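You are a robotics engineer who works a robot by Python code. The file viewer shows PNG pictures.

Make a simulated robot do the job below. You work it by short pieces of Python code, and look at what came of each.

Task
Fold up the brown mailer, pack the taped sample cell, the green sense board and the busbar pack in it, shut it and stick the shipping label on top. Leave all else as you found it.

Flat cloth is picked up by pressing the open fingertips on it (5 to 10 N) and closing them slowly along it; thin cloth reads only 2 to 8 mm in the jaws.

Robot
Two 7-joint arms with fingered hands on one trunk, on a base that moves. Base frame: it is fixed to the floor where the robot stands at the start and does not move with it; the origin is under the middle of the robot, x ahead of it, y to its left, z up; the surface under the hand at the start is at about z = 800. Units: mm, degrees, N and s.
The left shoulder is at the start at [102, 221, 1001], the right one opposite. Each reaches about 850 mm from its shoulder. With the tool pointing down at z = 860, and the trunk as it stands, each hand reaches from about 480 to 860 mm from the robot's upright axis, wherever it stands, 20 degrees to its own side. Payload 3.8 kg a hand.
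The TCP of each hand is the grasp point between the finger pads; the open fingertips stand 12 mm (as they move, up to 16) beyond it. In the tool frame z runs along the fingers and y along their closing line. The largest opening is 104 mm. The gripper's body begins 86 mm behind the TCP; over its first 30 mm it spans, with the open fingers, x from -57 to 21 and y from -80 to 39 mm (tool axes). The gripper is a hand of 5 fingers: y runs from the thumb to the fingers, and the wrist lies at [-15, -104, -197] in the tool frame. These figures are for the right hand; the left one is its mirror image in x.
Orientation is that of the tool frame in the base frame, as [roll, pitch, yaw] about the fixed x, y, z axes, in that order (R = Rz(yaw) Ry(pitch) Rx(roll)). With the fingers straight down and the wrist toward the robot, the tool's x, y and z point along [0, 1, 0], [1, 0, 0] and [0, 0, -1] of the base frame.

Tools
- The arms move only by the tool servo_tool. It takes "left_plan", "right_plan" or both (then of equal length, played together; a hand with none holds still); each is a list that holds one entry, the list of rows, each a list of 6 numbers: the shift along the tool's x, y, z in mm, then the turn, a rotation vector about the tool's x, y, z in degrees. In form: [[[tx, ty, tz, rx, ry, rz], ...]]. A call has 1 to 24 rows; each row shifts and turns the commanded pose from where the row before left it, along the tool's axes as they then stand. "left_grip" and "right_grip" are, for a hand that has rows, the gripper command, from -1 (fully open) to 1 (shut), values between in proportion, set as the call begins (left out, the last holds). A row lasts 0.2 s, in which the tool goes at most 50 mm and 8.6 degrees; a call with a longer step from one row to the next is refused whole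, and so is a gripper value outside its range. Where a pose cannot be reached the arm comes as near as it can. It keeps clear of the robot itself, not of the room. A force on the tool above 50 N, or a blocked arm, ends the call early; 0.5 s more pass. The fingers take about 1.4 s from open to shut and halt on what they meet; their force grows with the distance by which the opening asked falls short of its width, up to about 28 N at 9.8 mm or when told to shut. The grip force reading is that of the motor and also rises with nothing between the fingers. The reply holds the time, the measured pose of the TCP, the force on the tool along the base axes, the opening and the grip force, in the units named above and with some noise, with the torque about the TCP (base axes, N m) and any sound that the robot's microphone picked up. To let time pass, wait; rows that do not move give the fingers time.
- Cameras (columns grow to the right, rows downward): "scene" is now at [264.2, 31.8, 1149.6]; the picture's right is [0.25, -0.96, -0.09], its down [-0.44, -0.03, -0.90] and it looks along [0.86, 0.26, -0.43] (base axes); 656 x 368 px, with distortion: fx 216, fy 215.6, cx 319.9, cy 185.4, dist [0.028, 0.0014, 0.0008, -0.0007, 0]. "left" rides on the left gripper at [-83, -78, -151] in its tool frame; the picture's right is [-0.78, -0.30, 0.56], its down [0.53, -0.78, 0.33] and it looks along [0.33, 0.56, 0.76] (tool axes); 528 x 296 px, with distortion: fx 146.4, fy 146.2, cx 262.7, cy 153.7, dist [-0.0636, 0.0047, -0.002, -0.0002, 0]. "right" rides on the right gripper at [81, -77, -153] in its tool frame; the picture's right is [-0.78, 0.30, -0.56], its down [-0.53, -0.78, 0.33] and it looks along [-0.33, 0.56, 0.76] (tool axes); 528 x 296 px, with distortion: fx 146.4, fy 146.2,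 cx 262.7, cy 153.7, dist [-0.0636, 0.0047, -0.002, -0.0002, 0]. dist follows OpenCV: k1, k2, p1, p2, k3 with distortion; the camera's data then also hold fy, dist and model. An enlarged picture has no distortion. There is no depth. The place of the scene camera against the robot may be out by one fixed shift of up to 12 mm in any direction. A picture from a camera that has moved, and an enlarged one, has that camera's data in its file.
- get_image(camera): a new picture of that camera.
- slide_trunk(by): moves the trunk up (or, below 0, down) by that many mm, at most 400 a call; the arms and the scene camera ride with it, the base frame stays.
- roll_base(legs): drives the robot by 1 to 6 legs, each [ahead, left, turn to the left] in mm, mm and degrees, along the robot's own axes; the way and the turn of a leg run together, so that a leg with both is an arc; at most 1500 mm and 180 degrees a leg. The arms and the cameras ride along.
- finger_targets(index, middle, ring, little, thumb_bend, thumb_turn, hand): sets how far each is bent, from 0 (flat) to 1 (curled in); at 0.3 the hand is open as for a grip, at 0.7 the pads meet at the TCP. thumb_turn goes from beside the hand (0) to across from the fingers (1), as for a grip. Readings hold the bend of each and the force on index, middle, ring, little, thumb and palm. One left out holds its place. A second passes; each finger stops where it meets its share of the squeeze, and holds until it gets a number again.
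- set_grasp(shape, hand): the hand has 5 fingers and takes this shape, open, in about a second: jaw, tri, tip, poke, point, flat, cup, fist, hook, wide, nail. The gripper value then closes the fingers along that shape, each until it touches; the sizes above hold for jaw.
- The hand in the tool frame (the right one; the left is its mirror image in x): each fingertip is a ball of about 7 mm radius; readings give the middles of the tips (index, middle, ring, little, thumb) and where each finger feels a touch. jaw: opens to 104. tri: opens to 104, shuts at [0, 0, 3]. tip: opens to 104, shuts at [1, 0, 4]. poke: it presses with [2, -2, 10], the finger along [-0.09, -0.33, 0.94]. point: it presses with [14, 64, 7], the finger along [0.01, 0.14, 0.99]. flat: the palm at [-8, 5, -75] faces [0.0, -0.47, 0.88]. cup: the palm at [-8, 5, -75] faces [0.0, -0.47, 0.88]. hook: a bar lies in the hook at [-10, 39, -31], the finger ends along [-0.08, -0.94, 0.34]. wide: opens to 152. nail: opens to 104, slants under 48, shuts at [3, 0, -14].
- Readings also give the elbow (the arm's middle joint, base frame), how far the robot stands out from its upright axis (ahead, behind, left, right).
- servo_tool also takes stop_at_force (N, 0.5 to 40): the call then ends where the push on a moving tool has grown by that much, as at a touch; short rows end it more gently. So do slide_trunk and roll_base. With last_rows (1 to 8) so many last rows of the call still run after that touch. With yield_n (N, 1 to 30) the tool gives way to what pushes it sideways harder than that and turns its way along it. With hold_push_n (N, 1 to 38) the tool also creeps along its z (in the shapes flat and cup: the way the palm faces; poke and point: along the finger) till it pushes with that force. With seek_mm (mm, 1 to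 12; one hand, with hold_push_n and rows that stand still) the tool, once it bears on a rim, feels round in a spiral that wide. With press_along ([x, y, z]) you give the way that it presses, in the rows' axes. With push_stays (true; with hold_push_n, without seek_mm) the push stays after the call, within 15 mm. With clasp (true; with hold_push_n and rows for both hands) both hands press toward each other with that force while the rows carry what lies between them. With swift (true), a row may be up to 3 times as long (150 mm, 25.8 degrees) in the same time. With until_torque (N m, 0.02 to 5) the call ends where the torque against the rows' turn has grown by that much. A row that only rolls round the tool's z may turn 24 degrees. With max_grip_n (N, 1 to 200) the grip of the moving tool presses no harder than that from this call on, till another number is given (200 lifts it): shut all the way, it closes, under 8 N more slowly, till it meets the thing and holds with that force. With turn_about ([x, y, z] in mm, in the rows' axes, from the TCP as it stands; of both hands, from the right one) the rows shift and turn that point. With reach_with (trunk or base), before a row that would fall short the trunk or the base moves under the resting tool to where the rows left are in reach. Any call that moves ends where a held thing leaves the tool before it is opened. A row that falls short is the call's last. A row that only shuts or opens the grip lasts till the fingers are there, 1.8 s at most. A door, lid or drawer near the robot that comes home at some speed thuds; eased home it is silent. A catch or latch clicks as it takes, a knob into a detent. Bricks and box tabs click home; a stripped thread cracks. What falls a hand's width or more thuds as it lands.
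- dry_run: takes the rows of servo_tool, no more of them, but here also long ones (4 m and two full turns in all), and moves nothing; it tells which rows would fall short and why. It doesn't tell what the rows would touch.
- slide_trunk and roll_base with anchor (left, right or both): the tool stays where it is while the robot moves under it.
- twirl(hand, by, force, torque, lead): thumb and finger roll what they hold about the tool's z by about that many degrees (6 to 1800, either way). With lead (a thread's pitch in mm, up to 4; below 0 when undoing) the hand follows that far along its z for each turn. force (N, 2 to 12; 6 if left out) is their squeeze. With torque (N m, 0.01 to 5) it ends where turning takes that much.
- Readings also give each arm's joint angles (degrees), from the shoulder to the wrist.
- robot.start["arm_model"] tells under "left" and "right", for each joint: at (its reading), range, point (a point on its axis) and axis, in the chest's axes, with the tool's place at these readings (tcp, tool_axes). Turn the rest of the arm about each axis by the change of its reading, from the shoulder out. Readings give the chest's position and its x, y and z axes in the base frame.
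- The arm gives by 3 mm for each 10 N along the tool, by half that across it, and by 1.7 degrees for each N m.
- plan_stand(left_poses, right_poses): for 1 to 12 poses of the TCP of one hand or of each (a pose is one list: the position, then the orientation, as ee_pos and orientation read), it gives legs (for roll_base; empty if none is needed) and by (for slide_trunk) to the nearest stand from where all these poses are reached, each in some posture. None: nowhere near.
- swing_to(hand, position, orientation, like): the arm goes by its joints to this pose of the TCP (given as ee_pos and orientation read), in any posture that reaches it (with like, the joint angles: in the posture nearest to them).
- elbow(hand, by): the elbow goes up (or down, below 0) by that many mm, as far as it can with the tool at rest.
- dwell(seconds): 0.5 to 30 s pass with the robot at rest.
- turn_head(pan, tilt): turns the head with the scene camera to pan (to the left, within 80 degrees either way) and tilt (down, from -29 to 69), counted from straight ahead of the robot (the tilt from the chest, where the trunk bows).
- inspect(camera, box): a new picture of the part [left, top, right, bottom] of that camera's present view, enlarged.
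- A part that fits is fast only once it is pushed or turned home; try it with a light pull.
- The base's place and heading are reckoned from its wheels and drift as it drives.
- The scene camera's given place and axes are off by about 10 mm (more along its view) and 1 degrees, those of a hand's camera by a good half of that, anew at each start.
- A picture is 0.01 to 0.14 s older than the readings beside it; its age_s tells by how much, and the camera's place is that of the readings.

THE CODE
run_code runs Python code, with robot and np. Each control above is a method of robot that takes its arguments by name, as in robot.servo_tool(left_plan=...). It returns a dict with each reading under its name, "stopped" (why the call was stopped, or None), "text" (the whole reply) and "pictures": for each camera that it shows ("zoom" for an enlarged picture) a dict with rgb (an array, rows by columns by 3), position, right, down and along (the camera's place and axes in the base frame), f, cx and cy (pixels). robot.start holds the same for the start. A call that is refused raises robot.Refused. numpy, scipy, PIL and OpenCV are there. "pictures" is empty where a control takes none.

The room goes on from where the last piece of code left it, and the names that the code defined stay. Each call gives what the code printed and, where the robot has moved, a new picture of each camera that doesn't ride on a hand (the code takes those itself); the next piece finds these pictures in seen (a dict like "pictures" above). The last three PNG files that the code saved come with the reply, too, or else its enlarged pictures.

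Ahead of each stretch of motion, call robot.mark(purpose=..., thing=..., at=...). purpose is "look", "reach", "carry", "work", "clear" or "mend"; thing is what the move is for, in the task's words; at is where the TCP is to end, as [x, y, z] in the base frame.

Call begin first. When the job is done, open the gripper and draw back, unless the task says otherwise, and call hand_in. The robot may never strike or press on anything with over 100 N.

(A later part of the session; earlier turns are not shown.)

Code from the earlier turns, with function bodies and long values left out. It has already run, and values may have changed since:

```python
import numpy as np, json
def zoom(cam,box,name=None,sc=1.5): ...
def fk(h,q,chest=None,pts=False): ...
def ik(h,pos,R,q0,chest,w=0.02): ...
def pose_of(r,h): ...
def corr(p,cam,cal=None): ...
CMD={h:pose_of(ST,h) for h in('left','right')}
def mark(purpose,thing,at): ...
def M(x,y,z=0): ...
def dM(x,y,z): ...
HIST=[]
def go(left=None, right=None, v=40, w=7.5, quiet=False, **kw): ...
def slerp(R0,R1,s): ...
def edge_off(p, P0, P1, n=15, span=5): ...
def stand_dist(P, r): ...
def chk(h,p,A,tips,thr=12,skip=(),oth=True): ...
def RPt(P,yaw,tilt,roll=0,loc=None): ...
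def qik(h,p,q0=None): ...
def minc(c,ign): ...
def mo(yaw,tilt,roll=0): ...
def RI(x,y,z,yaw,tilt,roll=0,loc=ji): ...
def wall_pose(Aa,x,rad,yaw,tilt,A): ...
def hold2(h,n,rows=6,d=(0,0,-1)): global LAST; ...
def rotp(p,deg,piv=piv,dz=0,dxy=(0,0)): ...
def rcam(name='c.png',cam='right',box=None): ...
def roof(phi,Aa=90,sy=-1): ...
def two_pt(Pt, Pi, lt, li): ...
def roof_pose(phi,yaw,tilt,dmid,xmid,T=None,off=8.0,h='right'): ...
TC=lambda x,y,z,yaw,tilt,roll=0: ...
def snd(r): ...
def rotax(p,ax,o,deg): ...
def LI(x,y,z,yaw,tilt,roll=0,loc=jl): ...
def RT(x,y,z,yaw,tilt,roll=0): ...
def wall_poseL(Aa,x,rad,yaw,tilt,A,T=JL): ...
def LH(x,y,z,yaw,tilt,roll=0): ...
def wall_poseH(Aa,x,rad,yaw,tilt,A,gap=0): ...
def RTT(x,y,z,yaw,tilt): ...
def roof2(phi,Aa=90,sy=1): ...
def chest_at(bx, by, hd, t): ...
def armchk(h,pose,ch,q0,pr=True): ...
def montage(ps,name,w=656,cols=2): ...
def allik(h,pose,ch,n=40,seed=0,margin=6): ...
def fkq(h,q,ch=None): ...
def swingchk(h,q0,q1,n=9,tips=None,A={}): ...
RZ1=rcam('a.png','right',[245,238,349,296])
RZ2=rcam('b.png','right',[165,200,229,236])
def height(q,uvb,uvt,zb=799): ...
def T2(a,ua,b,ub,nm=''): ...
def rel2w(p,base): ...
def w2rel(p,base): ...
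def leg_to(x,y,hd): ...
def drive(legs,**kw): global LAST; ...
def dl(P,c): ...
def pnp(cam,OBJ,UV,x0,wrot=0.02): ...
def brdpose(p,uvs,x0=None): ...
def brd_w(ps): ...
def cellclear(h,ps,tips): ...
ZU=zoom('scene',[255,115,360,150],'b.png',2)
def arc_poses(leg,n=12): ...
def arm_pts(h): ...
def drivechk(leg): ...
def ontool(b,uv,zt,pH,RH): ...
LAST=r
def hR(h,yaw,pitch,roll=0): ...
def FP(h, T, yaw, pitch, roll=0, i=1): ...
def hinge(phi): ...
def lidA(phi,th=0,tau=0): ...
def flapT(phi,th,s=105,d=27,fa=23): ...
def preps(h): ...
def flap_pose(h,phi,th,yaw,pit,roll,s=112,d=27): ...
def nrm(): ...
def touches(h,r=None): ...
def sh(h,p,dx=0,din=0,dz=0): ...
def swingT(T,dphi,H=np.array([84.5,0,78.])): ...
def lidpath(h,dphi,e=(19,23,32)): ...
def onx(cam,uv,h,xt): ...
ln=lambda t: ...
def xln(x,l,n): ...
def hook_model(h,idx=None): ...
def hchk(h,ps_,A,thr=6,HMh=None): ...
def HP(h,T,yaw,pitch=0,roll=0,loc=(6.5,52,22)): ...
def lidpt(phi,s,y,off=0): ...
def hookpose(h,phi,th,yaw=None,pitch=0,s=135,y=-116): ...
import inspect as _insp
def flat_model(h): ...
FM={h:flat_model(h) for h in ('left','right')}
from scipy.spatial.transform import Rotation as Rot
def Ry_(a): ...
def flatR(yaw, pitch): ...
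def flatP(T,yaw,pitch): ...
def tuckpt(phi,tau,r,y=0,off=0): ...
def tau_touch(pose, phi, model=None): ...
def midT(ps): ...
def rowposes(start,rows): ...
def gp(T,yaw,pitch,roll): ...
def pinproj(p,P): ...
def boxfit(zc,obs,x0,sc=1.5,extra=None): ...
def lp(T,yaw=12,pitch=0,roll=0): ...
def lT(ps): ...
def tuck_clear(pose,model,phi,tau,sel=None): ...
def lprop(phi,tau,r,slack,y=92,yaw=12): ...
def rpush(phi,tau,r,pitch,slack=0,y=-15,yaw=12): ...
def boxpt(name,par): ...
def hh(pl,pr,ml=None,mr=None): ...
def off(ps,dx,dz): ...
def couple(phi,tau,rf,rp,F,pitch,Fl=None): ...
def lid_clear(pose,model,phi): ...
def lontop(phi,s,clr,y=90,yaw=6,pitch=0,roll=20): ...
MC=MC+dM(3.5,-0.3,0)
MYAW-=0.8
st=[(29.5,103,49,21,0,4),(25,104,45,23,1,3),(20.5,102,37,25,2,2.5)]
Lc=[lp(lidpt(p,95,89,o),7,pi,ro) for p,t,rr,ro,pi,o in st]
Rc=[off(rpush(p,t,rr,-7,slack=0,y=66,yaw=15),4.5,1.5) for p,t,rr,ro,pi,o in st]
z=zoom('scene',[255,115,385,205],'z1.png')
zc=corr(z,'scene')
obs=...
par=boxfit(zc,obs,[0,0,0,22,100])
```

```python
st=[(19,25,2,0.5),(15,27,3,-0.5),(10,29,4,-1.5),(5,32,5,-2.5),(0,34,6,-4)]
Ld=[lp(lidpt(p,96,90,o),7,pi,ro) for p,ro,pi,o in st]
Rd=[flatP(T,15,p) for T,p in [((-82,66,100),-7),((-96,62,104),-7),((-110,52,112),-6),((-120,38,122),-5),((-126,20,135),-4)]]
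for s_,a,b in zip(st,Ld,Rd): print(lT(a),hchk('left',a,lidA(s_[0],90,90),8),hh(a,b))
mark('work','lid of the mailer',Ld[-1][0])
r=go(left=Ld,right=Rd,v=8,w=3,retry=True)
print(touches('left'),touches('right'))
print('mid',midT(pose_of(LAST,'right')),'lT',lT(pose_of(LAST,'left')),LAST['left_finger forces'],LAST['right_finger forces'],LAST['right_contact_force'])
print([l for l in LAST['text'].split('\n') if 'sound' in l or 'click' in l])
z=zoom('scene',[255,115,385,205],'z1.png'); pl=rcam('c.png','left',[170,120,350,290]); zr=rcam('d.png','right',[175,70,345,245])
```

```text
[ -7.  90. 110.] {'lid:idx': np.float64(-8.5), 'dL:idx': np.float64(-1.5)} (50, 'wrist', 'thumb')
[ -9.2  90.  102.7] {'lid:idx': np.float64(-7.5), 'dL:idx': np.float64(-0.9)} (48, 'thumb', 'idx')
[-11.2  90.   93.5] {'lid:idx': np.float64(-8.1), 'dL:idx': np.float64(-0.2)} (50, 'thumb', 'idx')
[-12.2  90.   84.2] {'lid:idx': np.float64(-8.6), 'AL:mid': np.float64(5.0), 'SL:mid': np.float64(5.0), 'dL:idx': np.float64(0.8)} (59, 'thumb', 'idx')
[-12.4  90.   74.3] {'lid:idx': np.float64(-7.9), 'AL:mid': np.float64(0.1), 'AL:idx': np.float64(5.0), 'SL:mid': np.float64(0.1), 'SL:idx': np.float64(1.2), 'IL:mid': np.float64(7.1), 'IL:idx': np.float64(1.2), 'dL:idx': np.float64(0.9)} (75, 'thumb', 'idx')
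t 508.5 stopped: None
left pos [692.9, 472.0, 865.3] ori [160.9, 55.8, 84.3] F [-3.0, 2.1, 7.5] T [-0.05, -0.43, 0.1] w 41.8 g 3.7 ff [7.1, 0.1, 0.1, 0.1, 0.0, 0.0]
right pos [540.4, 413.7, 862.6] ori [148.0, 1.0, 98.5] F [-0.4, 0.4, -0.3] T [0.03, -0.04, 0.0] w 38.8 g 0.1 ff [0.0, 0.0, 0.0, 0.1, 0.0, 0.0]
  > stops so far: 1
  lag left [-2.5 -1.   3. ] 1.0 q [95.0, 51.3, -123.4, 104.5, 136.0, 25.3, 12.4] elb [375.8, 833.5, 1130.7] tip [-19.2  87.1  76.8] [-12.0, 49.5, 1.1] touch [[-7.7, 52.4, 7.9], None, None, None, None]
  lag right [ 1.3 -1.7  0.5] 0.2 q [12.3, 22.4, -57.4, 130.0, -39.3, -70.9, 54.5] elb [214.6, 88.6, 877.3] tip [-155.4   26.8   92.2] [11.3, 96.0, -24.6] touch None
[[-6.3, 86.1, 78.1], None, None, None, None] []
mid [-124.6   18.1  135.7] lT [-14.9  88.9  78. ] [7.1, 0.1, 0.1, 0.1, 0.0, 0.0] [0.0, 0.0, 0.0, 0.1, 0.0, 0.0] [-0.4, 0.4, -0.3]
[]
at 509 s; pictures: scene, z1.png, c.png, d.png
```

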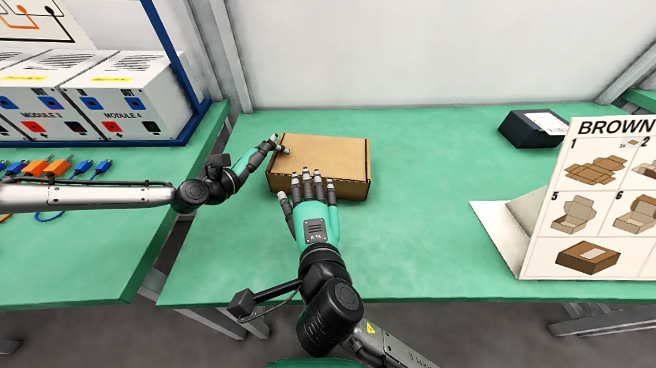

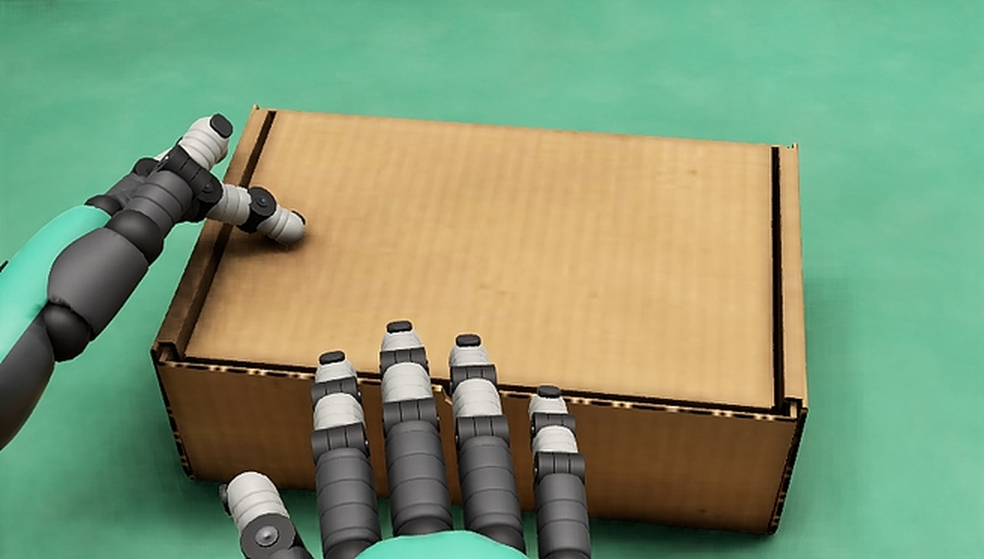

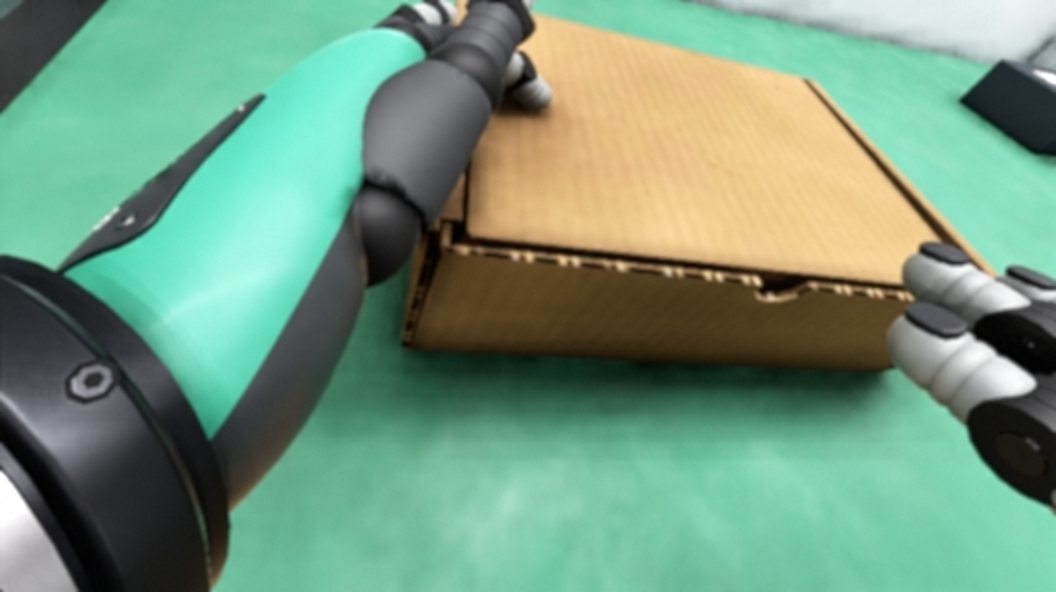

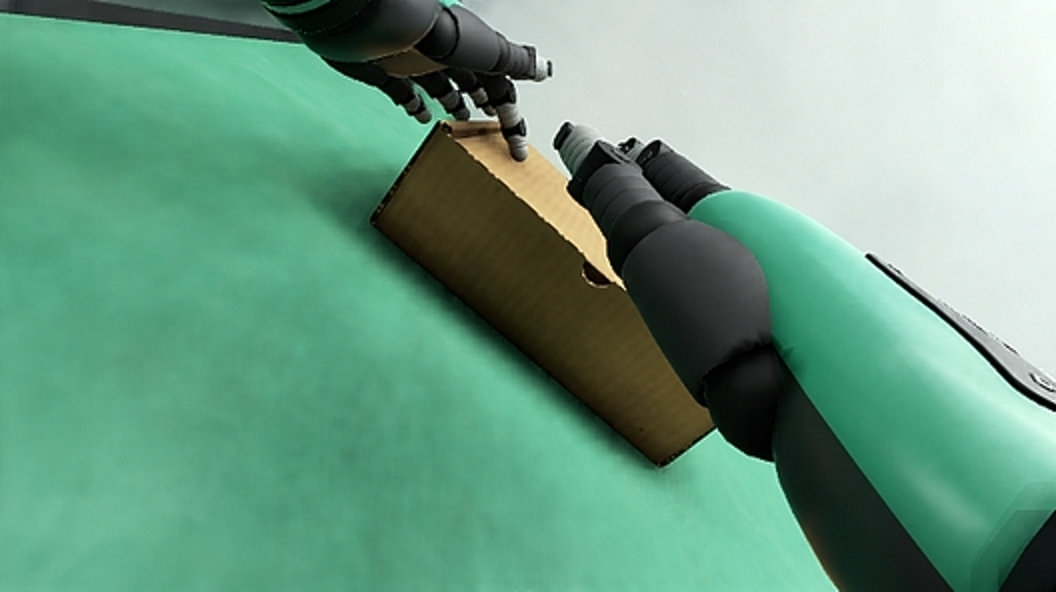

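```python
import os
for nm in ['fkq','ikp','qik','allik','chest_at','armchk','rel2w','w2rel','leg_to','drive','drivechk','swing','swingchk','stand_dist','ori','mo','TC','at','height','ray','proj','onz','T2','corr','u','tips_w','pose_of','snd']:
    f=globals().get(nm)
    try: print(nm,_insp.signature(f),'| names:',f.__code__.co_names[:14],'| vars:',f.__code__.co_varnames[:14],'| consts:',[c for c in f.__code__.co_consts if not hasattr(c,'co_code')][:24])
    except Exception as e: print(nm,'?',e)
print(sorted(os.listdir('.')))
pics=[k for k,v in globals().items() if isinstance(v,dict) and 'rgb' in v and not k.startswith('_')]
for k in pics: print(k,np.round(globals()[k]['position']),np.round(globals()[k]['along'],2),globals()[k]['rgb'].shape,round(globals()[k]['f']))
```

```text
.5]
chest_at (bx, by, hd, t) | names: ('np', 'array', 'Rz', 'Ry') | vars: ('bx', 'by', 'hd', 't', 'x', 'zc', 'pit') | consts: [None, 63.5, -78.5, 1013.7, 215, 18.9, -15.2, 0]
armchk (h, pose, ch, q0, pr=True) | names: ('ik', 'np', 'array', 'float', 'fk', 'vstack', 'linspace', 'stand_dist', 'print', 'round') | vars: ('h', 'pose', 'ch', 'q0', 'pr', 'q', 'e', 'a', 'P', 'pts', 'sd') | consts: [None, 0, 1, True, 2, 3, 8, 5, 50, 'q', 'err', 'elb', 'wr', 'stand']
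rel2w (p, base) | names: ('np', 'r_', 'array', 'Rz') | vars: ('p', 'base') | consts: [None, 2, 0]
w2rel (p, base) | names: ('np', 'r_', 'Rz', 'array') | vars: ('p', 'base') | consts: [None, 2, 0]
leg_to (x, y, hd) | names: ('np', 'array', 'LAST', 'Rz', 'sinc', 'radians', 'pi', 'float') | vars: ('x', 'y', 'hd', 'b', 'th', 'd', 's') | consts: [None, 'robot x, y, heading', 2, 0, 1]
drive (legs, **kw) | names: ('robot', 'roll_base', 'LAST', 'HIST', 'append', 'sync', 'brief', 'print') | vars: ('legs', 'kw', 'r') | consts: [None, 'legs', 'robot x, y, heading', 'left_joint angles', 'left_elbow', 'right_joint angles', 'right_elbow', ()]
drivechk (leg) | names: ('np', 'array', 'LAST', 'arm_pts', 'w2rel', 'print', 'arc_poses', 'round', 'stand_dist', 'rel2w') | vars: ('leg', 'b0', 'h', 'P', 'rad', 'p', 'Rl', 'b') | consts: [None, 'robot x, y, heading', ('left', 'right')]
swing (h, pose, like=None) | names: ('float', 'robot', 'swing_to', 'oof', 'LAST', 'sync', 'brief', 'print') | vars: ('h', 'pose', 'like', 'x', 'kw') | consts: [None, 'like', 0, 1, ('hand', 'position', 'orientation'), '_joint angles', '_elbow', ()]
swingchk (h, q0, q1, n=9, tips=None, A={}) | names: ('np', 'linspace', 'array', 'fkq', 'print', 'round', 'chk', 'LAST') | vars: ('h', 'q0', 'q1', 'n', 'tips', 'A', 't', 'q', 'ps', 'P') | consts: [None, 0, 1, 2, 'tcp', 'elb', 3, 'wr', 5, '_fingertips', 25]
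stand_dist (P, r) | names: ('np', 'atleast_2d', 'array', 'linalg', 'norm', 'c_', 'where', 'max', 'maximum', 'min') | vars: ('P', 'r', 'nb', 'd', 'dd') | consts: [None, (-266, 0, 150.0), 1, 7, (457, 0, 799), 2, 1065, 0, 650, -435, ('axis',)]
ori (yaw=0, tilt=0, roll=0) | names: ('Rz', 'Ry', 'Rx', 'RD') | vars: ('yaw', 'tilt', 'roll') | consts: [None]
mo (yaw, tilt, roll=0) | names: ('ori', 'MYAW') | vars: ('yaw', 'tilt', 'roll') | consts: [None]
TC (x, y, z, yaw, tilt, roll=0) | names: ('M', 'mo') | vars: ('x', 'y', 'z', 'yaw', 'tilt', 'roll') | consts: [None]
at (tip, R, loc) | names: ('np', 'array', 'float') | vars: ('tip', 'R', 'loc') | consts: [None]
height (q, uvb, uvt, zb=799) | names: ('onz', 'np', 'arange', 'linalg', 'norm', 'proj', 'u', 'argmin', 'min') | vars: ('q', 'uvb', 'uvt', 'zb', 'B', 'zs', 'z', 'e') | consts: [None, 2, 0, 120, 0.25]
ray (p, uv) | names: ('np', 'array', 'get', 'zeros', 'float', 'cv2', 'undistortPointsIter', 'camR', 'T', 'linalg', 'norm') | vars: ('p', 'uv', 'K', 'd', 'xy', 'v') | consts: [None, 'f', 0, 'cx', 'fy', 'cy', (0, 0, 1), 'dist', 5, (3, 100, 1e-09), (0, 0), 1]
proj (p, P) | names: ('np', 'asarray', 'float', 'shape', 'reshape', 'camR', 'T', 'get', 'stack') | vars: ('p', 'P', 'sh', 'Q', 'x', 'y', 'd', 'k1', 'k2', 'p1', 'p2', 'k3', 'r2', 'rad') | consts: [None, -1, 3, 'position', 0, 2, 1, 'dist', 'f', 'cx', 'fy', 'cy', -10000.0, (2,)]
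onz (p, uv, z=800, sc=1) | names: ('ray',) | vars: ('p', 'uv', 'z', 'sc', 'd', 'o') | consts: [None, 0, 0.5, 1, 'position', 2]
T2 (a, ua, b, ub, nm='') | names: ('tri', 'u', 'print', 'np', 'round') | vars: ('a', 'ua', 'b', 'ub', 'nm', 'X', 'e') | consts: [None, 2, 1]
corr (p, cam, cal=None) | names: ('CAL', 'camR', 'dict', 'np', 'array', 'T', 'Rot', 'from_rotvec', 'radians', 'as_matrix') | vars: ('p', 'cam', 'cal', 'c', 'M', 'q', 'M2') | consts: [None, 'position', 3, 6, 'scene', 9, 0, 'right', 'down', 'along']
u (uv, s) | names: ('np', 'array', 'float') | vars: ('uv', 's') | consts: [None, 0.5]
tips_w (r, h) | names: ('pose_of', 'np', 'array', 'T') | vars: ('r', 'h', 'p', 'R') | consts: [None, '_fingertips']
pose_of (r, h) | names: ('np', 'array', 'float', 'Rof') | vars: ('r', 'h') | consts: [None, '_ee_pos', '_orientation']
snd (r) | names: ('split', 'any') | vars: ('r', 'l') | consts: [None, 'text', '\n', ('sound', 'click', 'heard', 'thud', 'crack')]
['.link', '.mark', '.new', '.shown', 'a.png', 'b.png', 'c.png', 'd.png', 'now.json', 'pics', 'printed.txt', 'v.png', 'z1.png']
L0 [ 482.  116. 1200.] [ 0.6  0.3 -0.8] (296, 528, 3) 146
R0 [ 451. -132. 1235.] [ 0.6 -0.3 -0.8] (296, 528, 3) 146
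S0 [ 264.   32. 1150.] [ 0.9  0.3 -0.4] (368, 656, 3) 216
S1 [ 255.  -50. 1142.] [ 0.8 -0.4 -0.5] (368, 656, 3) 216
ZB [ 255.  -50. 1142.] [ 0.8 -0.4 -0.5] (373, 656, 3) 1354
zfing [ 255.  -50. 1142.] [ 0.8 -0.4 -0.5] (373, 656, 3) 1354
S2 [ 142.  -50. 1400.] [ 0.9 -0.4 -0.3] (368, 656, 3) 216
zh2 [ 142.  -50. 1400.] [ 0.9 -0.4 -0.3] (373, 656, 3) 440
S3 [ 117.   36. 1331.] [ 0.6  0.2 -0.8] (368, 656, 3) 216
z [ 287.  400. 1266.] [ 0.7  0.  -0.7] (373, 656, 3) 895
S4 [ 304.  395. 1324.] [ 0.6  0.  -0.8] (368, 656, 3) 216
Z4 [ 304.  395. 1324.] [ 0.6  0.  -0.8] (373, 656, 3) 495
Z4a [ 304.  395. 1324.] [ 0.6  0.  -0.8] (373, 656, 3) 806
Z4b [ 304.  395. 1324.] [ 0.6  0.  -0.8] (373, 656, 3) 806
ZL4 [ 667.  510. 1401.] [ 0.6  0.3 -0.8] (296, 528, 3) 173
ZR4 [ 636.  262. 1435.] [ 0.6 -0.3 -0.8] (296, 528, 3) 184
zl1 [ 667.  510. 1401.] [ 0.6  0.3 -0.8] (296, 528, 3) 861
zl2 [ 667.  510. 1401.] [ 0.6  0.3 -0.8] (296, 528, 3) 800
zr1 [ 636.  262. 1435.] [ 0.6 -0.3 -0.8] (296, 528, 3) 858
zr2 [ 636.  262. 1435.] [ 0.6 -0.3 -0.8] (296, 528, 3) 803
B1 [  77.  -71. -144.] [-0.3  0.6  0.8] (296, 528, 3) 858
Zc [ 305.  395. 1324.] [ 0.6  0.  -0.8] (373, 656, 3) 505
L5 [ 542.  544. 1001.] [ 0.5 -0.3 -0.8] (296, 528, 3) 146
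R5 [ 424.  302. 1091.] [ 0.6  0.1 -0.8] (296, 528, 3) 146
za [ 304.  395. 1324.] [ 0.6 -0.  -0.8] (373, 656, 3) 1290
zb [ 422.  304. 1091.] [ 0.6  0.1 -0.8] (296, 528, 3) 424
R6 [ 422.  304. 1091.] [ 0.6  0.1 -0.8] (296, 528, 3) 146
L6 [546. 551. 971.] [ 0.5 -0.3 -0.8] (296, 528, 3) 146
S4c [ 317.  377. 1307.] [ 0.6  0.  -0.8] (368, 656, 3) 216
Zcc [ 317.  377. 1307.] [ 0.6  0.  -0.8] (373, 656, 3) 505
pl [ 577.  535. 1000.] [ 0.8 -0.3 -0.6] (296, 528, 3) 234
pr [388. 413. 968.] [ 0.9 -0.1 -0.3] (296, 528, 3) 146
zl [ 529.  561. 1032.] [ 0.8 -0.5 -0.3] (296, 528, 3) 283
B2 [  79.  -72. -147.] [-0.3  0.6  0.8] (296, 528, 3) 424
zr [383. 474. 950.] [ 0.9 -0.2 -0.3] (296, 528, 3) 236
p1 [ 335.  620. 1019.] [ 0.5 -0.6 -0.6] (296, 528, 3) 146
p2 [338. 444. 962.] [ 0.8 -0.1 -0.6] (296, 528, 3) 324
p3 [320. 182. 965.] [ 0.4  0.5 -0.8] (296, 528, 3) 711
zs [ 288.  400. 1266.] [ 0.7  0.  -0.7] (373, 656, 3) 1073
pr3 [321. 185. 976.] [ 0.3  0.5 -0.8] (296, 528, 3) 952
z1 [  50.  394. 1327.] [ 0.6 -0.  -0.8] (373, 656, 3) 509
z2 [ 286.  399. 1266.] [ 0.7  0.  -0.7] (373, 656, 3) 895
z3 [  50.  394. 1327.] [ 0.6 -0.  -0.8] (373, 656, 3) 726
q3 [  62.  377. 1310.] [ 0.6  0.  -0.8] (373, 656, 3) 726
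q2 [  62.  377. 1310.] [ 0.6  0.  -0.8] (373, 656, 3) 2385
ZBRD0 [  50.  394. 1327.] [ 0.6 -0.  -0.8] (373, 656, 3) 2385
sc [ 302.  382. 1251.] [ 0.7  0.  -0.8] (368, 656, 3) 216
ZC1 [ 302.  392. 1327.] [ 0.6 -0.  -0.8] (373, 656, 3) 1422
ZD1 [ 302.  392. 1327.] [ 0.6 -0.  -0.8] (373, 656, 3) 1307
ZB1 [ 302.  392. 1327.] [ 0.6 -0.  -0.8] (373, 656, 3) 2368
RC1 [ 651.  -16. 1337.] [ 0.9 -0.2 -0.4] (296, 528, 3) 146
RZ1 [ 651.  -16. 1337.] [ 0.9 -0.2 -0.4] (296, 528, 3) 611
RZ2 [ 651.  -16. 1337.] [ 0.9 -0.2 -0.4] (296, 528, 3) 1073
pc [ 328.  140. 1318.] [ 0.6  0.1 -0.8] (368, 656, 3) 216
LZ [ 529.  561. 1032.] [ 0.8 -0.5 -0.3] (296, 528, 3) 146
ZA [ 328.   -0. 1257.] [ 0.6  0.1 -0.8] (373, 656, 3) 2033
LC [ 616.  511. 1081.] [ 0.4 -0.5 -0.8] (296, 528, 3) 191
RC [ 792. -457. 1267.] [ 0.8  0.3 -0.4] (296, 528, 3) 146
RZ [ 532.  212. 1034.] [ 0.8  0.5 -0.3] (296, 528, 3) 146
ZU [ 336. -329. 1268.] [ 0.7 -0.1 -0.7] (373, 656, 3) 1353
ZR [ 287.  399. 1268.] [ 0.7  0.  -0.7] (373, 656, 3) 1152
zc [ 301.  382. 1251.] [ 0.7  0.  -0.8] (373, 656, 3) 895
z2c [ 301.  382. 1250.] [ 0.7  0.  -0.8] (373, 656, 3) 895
at 509 s; pictures: none, as the robot has not moved
```

```python
from PIL import Image
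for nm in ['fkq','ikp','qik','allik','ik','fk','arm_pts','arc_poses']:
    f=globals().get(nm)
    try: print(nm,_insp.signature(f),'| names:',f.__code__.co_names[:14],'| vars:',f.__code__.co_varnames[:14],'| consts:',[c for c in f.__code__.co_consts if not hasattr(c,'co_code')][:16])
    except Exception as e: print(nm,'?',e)
def sv(p,name,sc=2):
    im=Image.fromarray(np.array(p['rgb']).astype('uint8')); im.resize((int(im.width*sc),int(im.height*sc)),Image.LANCZOS).save(name)
sv(RZ1,'a.png'); sv(RZ2,'b.png'); sv(ZU,'c.png',1.5)
print(len(os.listdir('pics')),sorted(os.listdir('pics'))[-5:])
```

```text
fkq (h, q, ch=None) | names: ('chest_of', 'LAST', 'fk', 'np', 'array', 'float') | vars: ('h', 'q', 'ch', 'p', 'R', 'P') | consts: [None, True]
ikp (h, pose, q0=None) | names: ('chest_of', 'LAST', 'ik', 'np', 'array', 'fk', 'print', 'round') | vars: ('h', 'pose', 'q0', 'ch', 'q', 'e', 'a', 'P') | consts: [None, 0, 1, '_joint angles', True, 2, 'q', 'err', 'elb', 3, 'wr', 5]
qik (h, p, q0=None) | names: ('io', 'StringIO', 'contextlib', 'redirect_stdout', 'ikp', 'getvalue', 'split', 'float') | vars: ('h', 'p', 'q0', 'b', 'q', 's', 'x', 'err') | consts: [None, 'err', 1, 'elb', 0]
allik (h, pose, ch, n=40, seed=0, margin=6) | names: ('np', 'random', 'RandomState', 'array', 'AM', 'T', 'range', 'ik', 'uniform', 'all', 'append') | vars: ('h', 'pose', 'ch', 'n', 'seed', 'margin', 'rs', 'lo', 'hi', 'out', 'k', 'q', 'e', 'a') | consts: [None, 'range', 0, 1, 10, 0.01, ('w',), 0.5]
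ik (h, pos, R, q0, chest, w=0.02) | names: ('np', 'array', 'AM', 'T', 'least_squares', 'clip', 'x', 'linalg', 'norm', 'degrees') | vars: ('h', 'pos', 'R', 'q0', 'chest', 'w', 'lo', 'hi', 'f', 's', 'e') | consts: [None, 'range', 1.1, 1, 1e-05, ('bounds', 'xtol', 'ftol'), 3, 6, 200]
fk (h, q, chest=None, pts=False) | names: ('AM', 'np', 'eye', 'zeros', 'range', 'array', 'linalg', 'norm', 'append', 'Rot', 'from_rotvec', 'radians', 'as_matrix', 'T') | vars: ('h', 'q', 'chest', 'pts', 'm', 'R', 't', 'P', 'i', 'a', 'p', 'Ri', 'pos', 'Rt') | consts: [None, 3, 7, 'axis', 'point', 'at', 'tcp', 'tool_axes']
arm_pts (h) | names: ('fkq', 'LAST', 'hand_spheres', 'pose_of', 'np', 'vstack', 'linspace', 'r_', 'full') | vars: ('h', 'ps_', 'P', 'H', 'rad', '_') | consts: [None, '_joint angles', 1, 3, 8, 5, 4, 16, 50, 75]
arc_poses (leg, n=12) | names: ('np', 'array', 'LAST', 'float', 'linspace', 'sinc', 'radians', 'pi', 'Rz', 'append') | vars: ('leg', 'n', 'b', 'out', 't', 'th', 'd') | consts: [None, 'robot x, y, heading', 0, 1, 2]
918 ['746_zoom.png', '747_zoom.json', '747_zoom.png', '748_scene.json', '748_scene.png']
at 509 s; pictures: a.png, b.png, c.png
```

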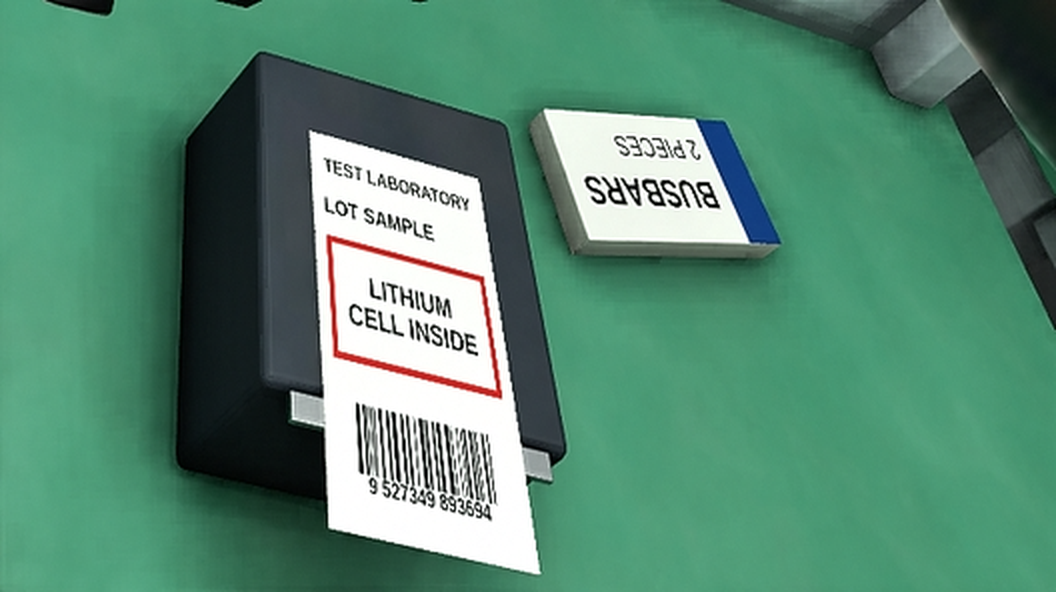

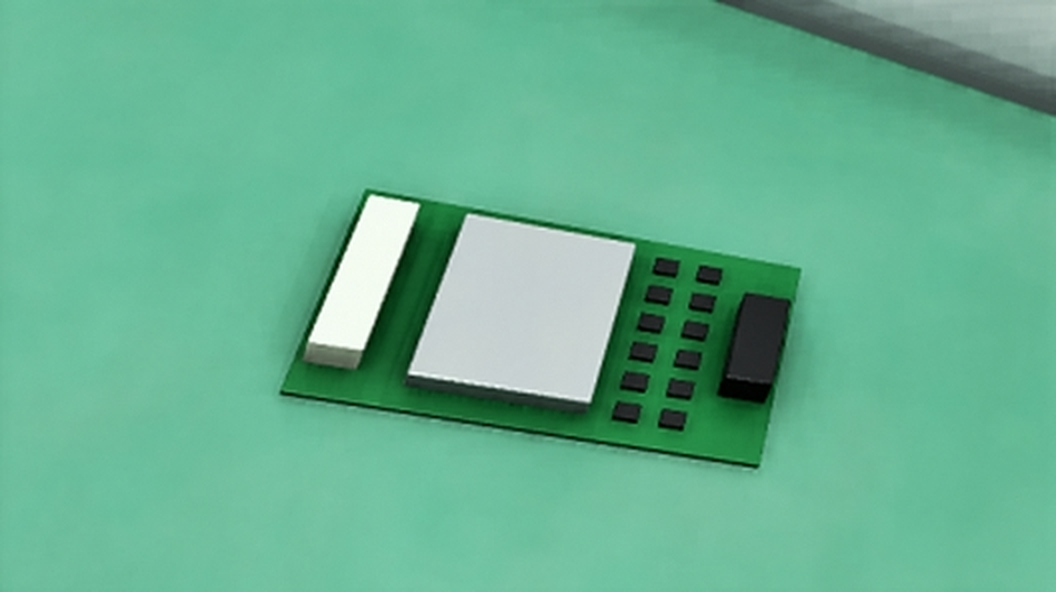

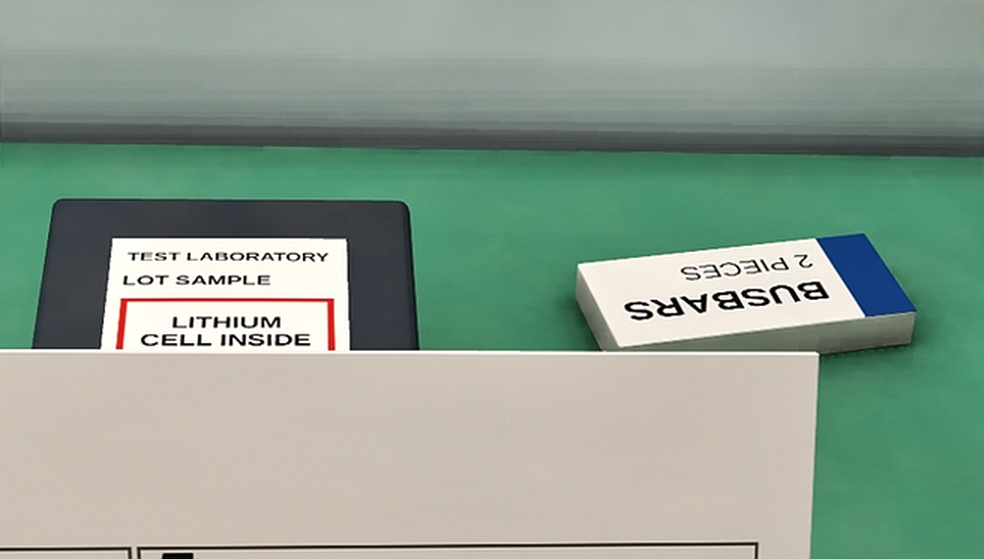

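```python
seenS=set()
for i,r_ in enumerate(HIST):
    for h in ('left','right'):
        key=(h,r_[h+'_shape'],round(r_[h+'_width']/15))
        if key not in seenS and r_[h+'_shape'] in ('tip','tri','nail','jaw'):
            seenS.add(key); print(i,h,r_[h+'_shape'],r_[h+'_width'],r_[h+'_fingertips'],r_[h+'_bend'])
def pinchR(psi,p,roll=0):
    zt=np.array([np.cos(np.radians(p)),0,-np.sin(np.radians(p))]); yt=np.array([np.sin(np.radians(p)),0,np.cos(np.radians(p))])
    R=np.c_[np.cross(yt,zt),yt,zt]
    return Rot.from_euler('z',psi,degrees=True).as_matrix()@R@Rot.from_euler('z',roll,degrees=True).as_matrix()
q0=LAST['left_joint angles']
for base in [(186,100,-33),(186,50,-33),(186,20,-30)]:
    for t in (0.68,0.3):
        for psi in (-72,):
            print(base,t,psi,end=' '); armchk('left',(np.array([835,-266,874.]),pinchR(psi,27)),chest_at(*base,t),q0)
```

```text
23 right jaw 42.1 [[5.9, 28.3, 3.9], [-11.1, 28.3, 3.5], [-27.0, 28.9, 0.3], [-43.2, 29.8, -12.1], [0.0, -29.5, 3.2]] [0.54, 0.54, 0.54, 0.54, 0.53, 1.0]
24 right jaw 0.0 [[7.0, 3.9, 4.5], [-11.3, 5.6, 1.2], [-27.4, 3.8, 0.1], [-43.2, 1.4, -12.1], [-0.3, -9.1, 2.8]] [0.7, 0.71, 0.71, 0.72, 0.68, 1.0]
31 right jaw 81.2 [[6.1, 48.2, 3.9], [-11.9, 49.6, 3.4], [-26.7, 48.3, -0.3], [-42.0, 45.8, -13.4], [0.5, -49.2, 3.8]] [0.39, 0.38, 0.38, 0.41, 0.39, 0.99]
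47 left jaw 76.3 [[-5.2, 46.7, 4.4], [10.9, 46.3, 4.4], [28.4, 46.7, 0.3], [43.0, 47.8, -14.2], [-0.5, -47.0, 3.3]] [0.4, 0.4, 0.4, 0.4, 0.41, 0.99]
48 left jaw 4.9 [[-5.9, 2.5, 3.1], [11.5, 7.6, 2.7], [26.6, 8.9, 0.9], [43.2, 4.0, -11.2], [0.1, -12.7, 3.8]] [0.71, 0.7, 0.68, 0.71, 0.66, 1.0]
59 right jaw 98.1 [[5.9, 58.6, 3.9], [-10.6, 59.2, 3.2], [-27.8, 59.5, 0.5], [-42.7, 56.5, -18.6], [-0.1, -58.7, 2.2]] [0.3, 0.3, 0.3, 0.31, 0.33, 0.97]
62 right jaw 97.4 [[1.1, 58.3, 1.7], [-11.8, 59.4, 3.8], [-27.8, 59.5, 0.5], [-42.7, 56.5, -18.6], [-0.1, -58.7, 2.2]] [0.31, 0.3, 0.3, 0.31, 0.33, 0.97]
73 right jaw 65.5 [[5.7, 53.6, 3.6], [-11.1, 56.0, 4.4], [-28.2, 51.8, -0.4], [-42.8, 51.7, -16.1], [-0.3, -17.8, 2.8]] [0.33, 0.32, 0.36, 0.37, 0.62, 1.0]
75 right jaw 35.4 [[6.1, 37.4, 4.6], [-9.8, 37.3, 2.8], [-28.1, 41.3, 0.3], [-42.2, 40.0, -11.9], [0.3, -0.2, 0.3]] [0.47, 0.47, 0.44, 0.45, 0.75, 1.0]
76 right jaw 14.8 [[4.8, 28.0, 2.8], [-11.0, 28.1, 2.4], [-26.7, 29.0, 0.1], [-43.4, 40.4, -11.0], [-0.2, 9.2, 0.0]] [0.55, 0.54, 0.54, 0.46, 0.71, 1.0]
81 left jaw 20.5 [[-6.4, 17.2, 3.4], [10.8, 17.0, 3.8], [28.5, 18.3, 1.1], [43.5, 19.7, -11.6], [0.5, -21.2, 3.4]] [0.62, 0.63, 0.62, 0.62, 0.62, 1.0]
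82 left jaw 41.7 [[-6.6, 27.5, 4.1], [10.7, 28.2, 4.3], [27.2, 27.2, 0.5], [43.0, 30.1, -11.7], [0.7, -28.6, 2.2]] [0.54, 0.54, 0.54, 0.54, 0.53, 1.0]
83 left jaw 97.3 [[-5.2, 56.6, 3.1], [10.6, 59.1, 4.2], [26.9, 58.4, 0.3], [43.7, 56.8, -18.4], [-0.4, -60.4, 0.5]] [0.31, 0.3, 0.3, 0.31, 0.34, 0.97]
94 left jaw 66.1 [[-5.8, 40.1, 3.1], [11.2, 39.7, 4.2], [27.3, 41.1, -0.3], [43.4, 42.2, -12.4], [0.6, -40.3, 3.2]] [0.44, 0.45, 0.45, 0.44, 0.45, 0.99]
100 left jaw 34.9 [[-5.7, 34.0, 2.8], [10.5, 33.9, 2.9], [27.6, 34.6, 0.7], [43.6, 31.2, -12.1], [-2.3, 1.7, -3.4]] [0.5, 0.49, 0.5, 0.53, 0.78, 1.0]
122 left nail 50.0 [[-0.9, 32.2, -12.1], [9.0, -3.4, -47.8], [25.1, -6.6, -54.9], [36.5, -8.2, -60.6], [-1.5, -31.8, -13.0]] [0.58, 0.93, 0.95, 0.96, 0.38, 1.0]
123 left nail 62.1 [[0.2, 37.8, -3.0], [9.0, -3.4, -47.8], [25.1, -6.6, -54.9], [36.5, -8.2, -60.6], [0.0, -38.5, -3.9]] [0.49, 0.93, 0.95, 0.96, 0.38, 1.0]
128 left nail 32.1 [[-1.7, 20.0, -13.6], [8.7, -4.8, -47.8], [24.9, -7.2, -55.8], [36.5, -8.2, -62.4], [-2.0, -25.2, -15.4]] [0.71, 0.93, 0.95, 0.96, 0.45, 1.0]
130 left tri 52.2 [[-8.5, 33.3, 4.1], [8.9, 32.5, 3.6], [24.5, -7.6, -56.2], [36.5, -8.2, -62.4], [0.6, -33.1, 2.6]] [0.5, 0.5, 0.95, 0.97, 0.5, 1.0]
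131 left tri 53.8 [[-8.9, 34.4, 3.8], [9.3, 34.7, 4.4], [24.6, -7.3, -55.3], [36.5, -8.2, -62.4], [-0.5, -35.3, 2.5]] [0.49, 0.5, 0.95, 0.96, 0.5, 1.0]
133 left tri 33.3 [[-8.7, 21.3, 4.1], [8.3, 23.5, 2.9], [25.7, -4.0, -66.6], [36.7, -5.6, -70.1], [0.4, -21.2, 2.5]] [0.59, 0.57, 1.0, 1.0, 0.58, 1.0]
(186, 100, -33) 0.68 -72 left [ 835. -266.  874.] q [  86.   13. -137.   41.  101.   53.   18.] err 0.0 0.0 elb [ 605.  145. 1071.] wr [780. -49. 871.] stand 12
(186, 100, -33) 0.3 -72 left [ 835. -266.  874.] q [ 104.   29. -126.   71.  101.   44.    2.] err 0.0 0.0 elb [ 662.  200. 1050.] wr [780. -49. 871.] stand 44
(186, 50, -33) 0.68 -72 left [ 835. -266.  874.] q [  89.   23. -135.   55.   98.   56.   13.] err 0.0 0.0 elb [ 626.  143. 1089.] wr [780. -49. 871.] stand 18
(186, 50, -33) 0.3 -72 left [ 835. -266.  874.] q [ 106.   39. -127.   80.   98.   45.    1.] err 0.0 0.0 elb [ 665.  197. 1057.] wr [780. -49. 871.] stand 45
(186, 20, -30) 0.68 -72 left [ 835. -266.  874.] q [  90.   23. -136.   56.   96.   57.   14.] err 0.0 0.0 elb [ 621.  136. 1092.] wr [780. -49. 871.] stand 14
(186, 20, -30) 0.3 -72 left [ 835. -266.  874.] q [ 106.   38. -128.   81.   95.   46.    3.] err 0.0 0.0 elb [ 657.  191. 1059.] wr [780. -49. 871.] stand 41
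at 509 s; pictures: none, as the robot has not moved
```

```python
TRI=np.array([(457,799),(606,1067),(652,799.)])
def seg_d(p,a,b):
    t=np.clip(((p-a)@(b-a))/((b-a)@(b-a)),0,1); return np.linalg.norm(p-a-t[:,None]*(b-a),axis=1)
def stand2(P):
    P=np.atleast_2d(P); p=P[:,[0,2]]
    d=np.min([seg_d(p,TRI[i],TRI[(i+1)%3]) for i in range(3)],axis=0)
    ins=np.all([np.cross(TRI[(i+1)%3]-TRI[i],p-TRI[i])<0 for i in range(3)],axis=0); d[ins]=0
    dy=np.maximum(0,np.maximum(P[:,1]-12,-435-P[:,1]))
    return np.hypot(d,dy)
def armpts(h,q,ch):
    p,R,P=fk(h,np.array(q,float),ch,True); P=np.array(P)
    pts=np.vstack([np.linspace(P[1],P[3],8),np.linspace(P[3],P[5],10)[1:]])
    rad=np.r_[[55]*7,70,55,[38]*6,45,62]
    cam=p+R@np.array([-86*(1 if h=='left' else -1),-83,-162.])
    return np.vstack([pts,cam]),np.r_[rad,27],p,R
def ev(h,pose,base,t,q0):
    ch=chest_at(*base,t); q,e,a=ik(h,pose[0],pose[1],np.array(q0,float),ch)
    pts,rad,p,R=armpts(h,q,ch); d=stand2(pts)-rad
    return q,f"q{np.round(q)} err {e:.0f},{a:.0f} elb{np.round(pts[7])} wr{np.round(pts[16])} stand {d.min():.0f}@{d.argmin()}"
import warnings; warnings.filterwarnings('ignore')
for base in [(186,100,-33),(186,60,-33),(186,80,-38)]:
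    for t in (0.68,0.45):
        for psi in (-72,-82):
            print(base,t,psi,ev('left',(np.array([835,-266,874.]),pinchR(psi,30)),base,t,q0)[1])
print('box')
for base in [(125,396,0),(150,300,0),(170,250,0),(170,230,10),(186,200,0)]:
    for t in (0.68,0.45):
        print(base,t,ev('left',(M(-45,22,100),pinchR(-80+MYAW-2,30)),base,t,q0)[1])
```

```text
(186, 100, -33) 0.68 -72 q[  88.   14. -137.   44.  101.   50.   17.] err 0,0 elb[ 611.  151. 1082.] wr[780. -49. 882.] stand 32@17
(186, 100, -33) 0.68 -82 q[  80.    6. -146.   18.   89.   57.   43.] err 0,0 elb[ 581.  122. 1040.] wr[819. -43. 882.] stand 30@10
(186, 100, -33) 0.45 -72 q[ 100.   25. -130.   64.  101.   44.    6.] err 0,0 elb[ 647.  184. 1072.] wr[780. -49. 882.] stand 32@17
(186, 100, -33) 0.45 -82 q[ 101.   18. -141.   51.   90.   53.   28.] err 0,0 elb[ 640.  157. 1073.] wr[819. -43. 882.] stand 59@17
(186, 60, -33) 0.68 -72 q[  91.   23. -135.   55.   98.   51.   13.] err 0,0 elb[ 627.  149. 1096.] wr[780. -49. 882.] stand 32@17
(186, 60, -33) 0.68 -82 q[  89.   16. -146.   40.   91.   60.   33.] err 0,0 elb[ 615.  121. 1082.] wr[819. -43. 882.] stand 40@7
(186, 60, -33) 0.45 -72 q[ 101.   32. -130.   71.   98.   45.    5.] err 0,0 elb[ 654.  182. 1080.] wr[780. -49. 882.] stand 32@17
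(186, 60, -33) 0.45 -82 q[ 103.   26. -140.   60.   87.   54.   25.] err 0,0 elb[ 650.  154. 1085.] wr[819. -43. 882.] stand 59@17
(186, 80, -38) 0.68 -72 q[  91.   28. -134.   59.  100.   51.    9.] err 0,0 elb[ 641.  156. 1099.] wr[780. -49. 882.] stand 32@17
(186, 80, -38) 0.68 -82 q[  90.   22. -144.   45.   91.   59.   29.] err 0,0 elb[ 632.  130. 1091.] wr[819. -43. 882.] stand 53@7
(186, 80, -38) 0.45 -72 q[ 101.   38. -129.   74.  100.   45.    1.] err 0,0 elb[ 666.  188. 1080.] wr[780. -49. 882.] stand 32@17
(186, 80, -38) 0.45 -82 q[ 104.   32. -139.   64.   88.   53.   22.] err 0,0 elb[ 664.  162. 1088.] wr[819. -43. 882.] stand 59@17
box
(125, 396, 0) 0.68 q[  95.   17. -146.   49.   61.   81.   45.] err 0,0 elb[ 456.  687. 1113.] wr[708. 634. 907.] stand 551@17
(125, 396, 0) 0.45 q[ 110.   24. -146.   66.   59.   76.   43.] err 0,0 elb[ 467.  719. 1115.] wr[708. 634. 907.] stand 551@17
(150, 300, 0) 0.68 q[  97.   30. -146.   55.   53.   87.   45.] err 0,0 elb[ 460.  652. 1123.] wr[708. 634. 907.] stand 551@17
(150, 300, 0) 0.45 q[ 111.   37. -146.   71.   49.   81.   45.] err 0,0 elb[ 460.  685. 1118.] wr[708. 634. 907.] stand 551@17
(170, 250, 0) 0.68 q[  98.   37. -146.   58.   48.   90.   44.] err 0,0 elb[ 463.  633. 1127.] wr[708. 634. 907.] stand 540@1
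(170, 250, 0) 0.45 q[ 112.   45. -146.   73.   43.   84.   46.] err 0,0 elb[ 456.  665. 1117.] wr[708. 634. 907.] stand 516@0
(170, 230, 10) 0.68 q[  90.   19. -146.   35.   52.   99.   53.] err 0,0 elb[ 437.  581. 1087.] wr[708. 634. 907.] stand 521@7
(170, 230, 10) 0.45 q[ 107.   27. -146.   57.   49.   91.   51.] err 0,0 elb[ 441.  623. 1100.] wr[708. 634. 907.] stand 528@1
(186, 200, 0) 0.68 q[  97.   42. -146.   57.   44.   95.   45.] err 0,0 elb[ 463.  604. 1125.] wr[708. 634. 907.] stand 494@0
(186, 200, 0) 0.45 q[ 112.   51. -146.   71.   38.   89.   48.] err 0,0 elb[ 451.  637. 1114.] wr[708. 634. 907.] stand 468@0
at 509 s; pictures: none, as the robot has not moved
```

```python
t0=lT(CMD['left']); print(t0)
Le=[lp(t0+[0,0,22],7,6,35),lp(t0+[-2,22,62],10,5,45)]
mark('clear','lid of the mailer',Le[-1][0])
r=go(left=Le,v=14,w=5,retry=True)
z=zoom('scene',[255,115,385,205],'z1.png'); pl=rcam('c.png','left',[170,140,350,296]); zr=rcam('d.png','right',[175,70,345,245])
```

```text
[-12.4  90.   74.3]
t 510.1 stopped: None
left pos [696.3, 500.5, 922.0] ori [158.9, 45.2, 78.6] F [-0.5, -0.2, -0.3] T [-0.01, -0.02, -0.03] w 42.6 g 0.1 ff [0.1, 0.1, 0.0, 0.0, 0.0, 0.0]
  > stops so far: 1
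  lag left [-0.3  0.1  0.5] 0.4 q [115.2, 54.5, -134.9, 110.4, 149.2, 18.0, -2.6] elb [357.5, 845.9, 1191.2] tip [-19.1 110.9 135.2] [-11.2, 48.5, 0.9] touch None
  other right [0.1, 0.4, -0.4] [-154.1   28.1   91.1]
at 510 s; pictures: scene, z1.png, c.png, d.png
```

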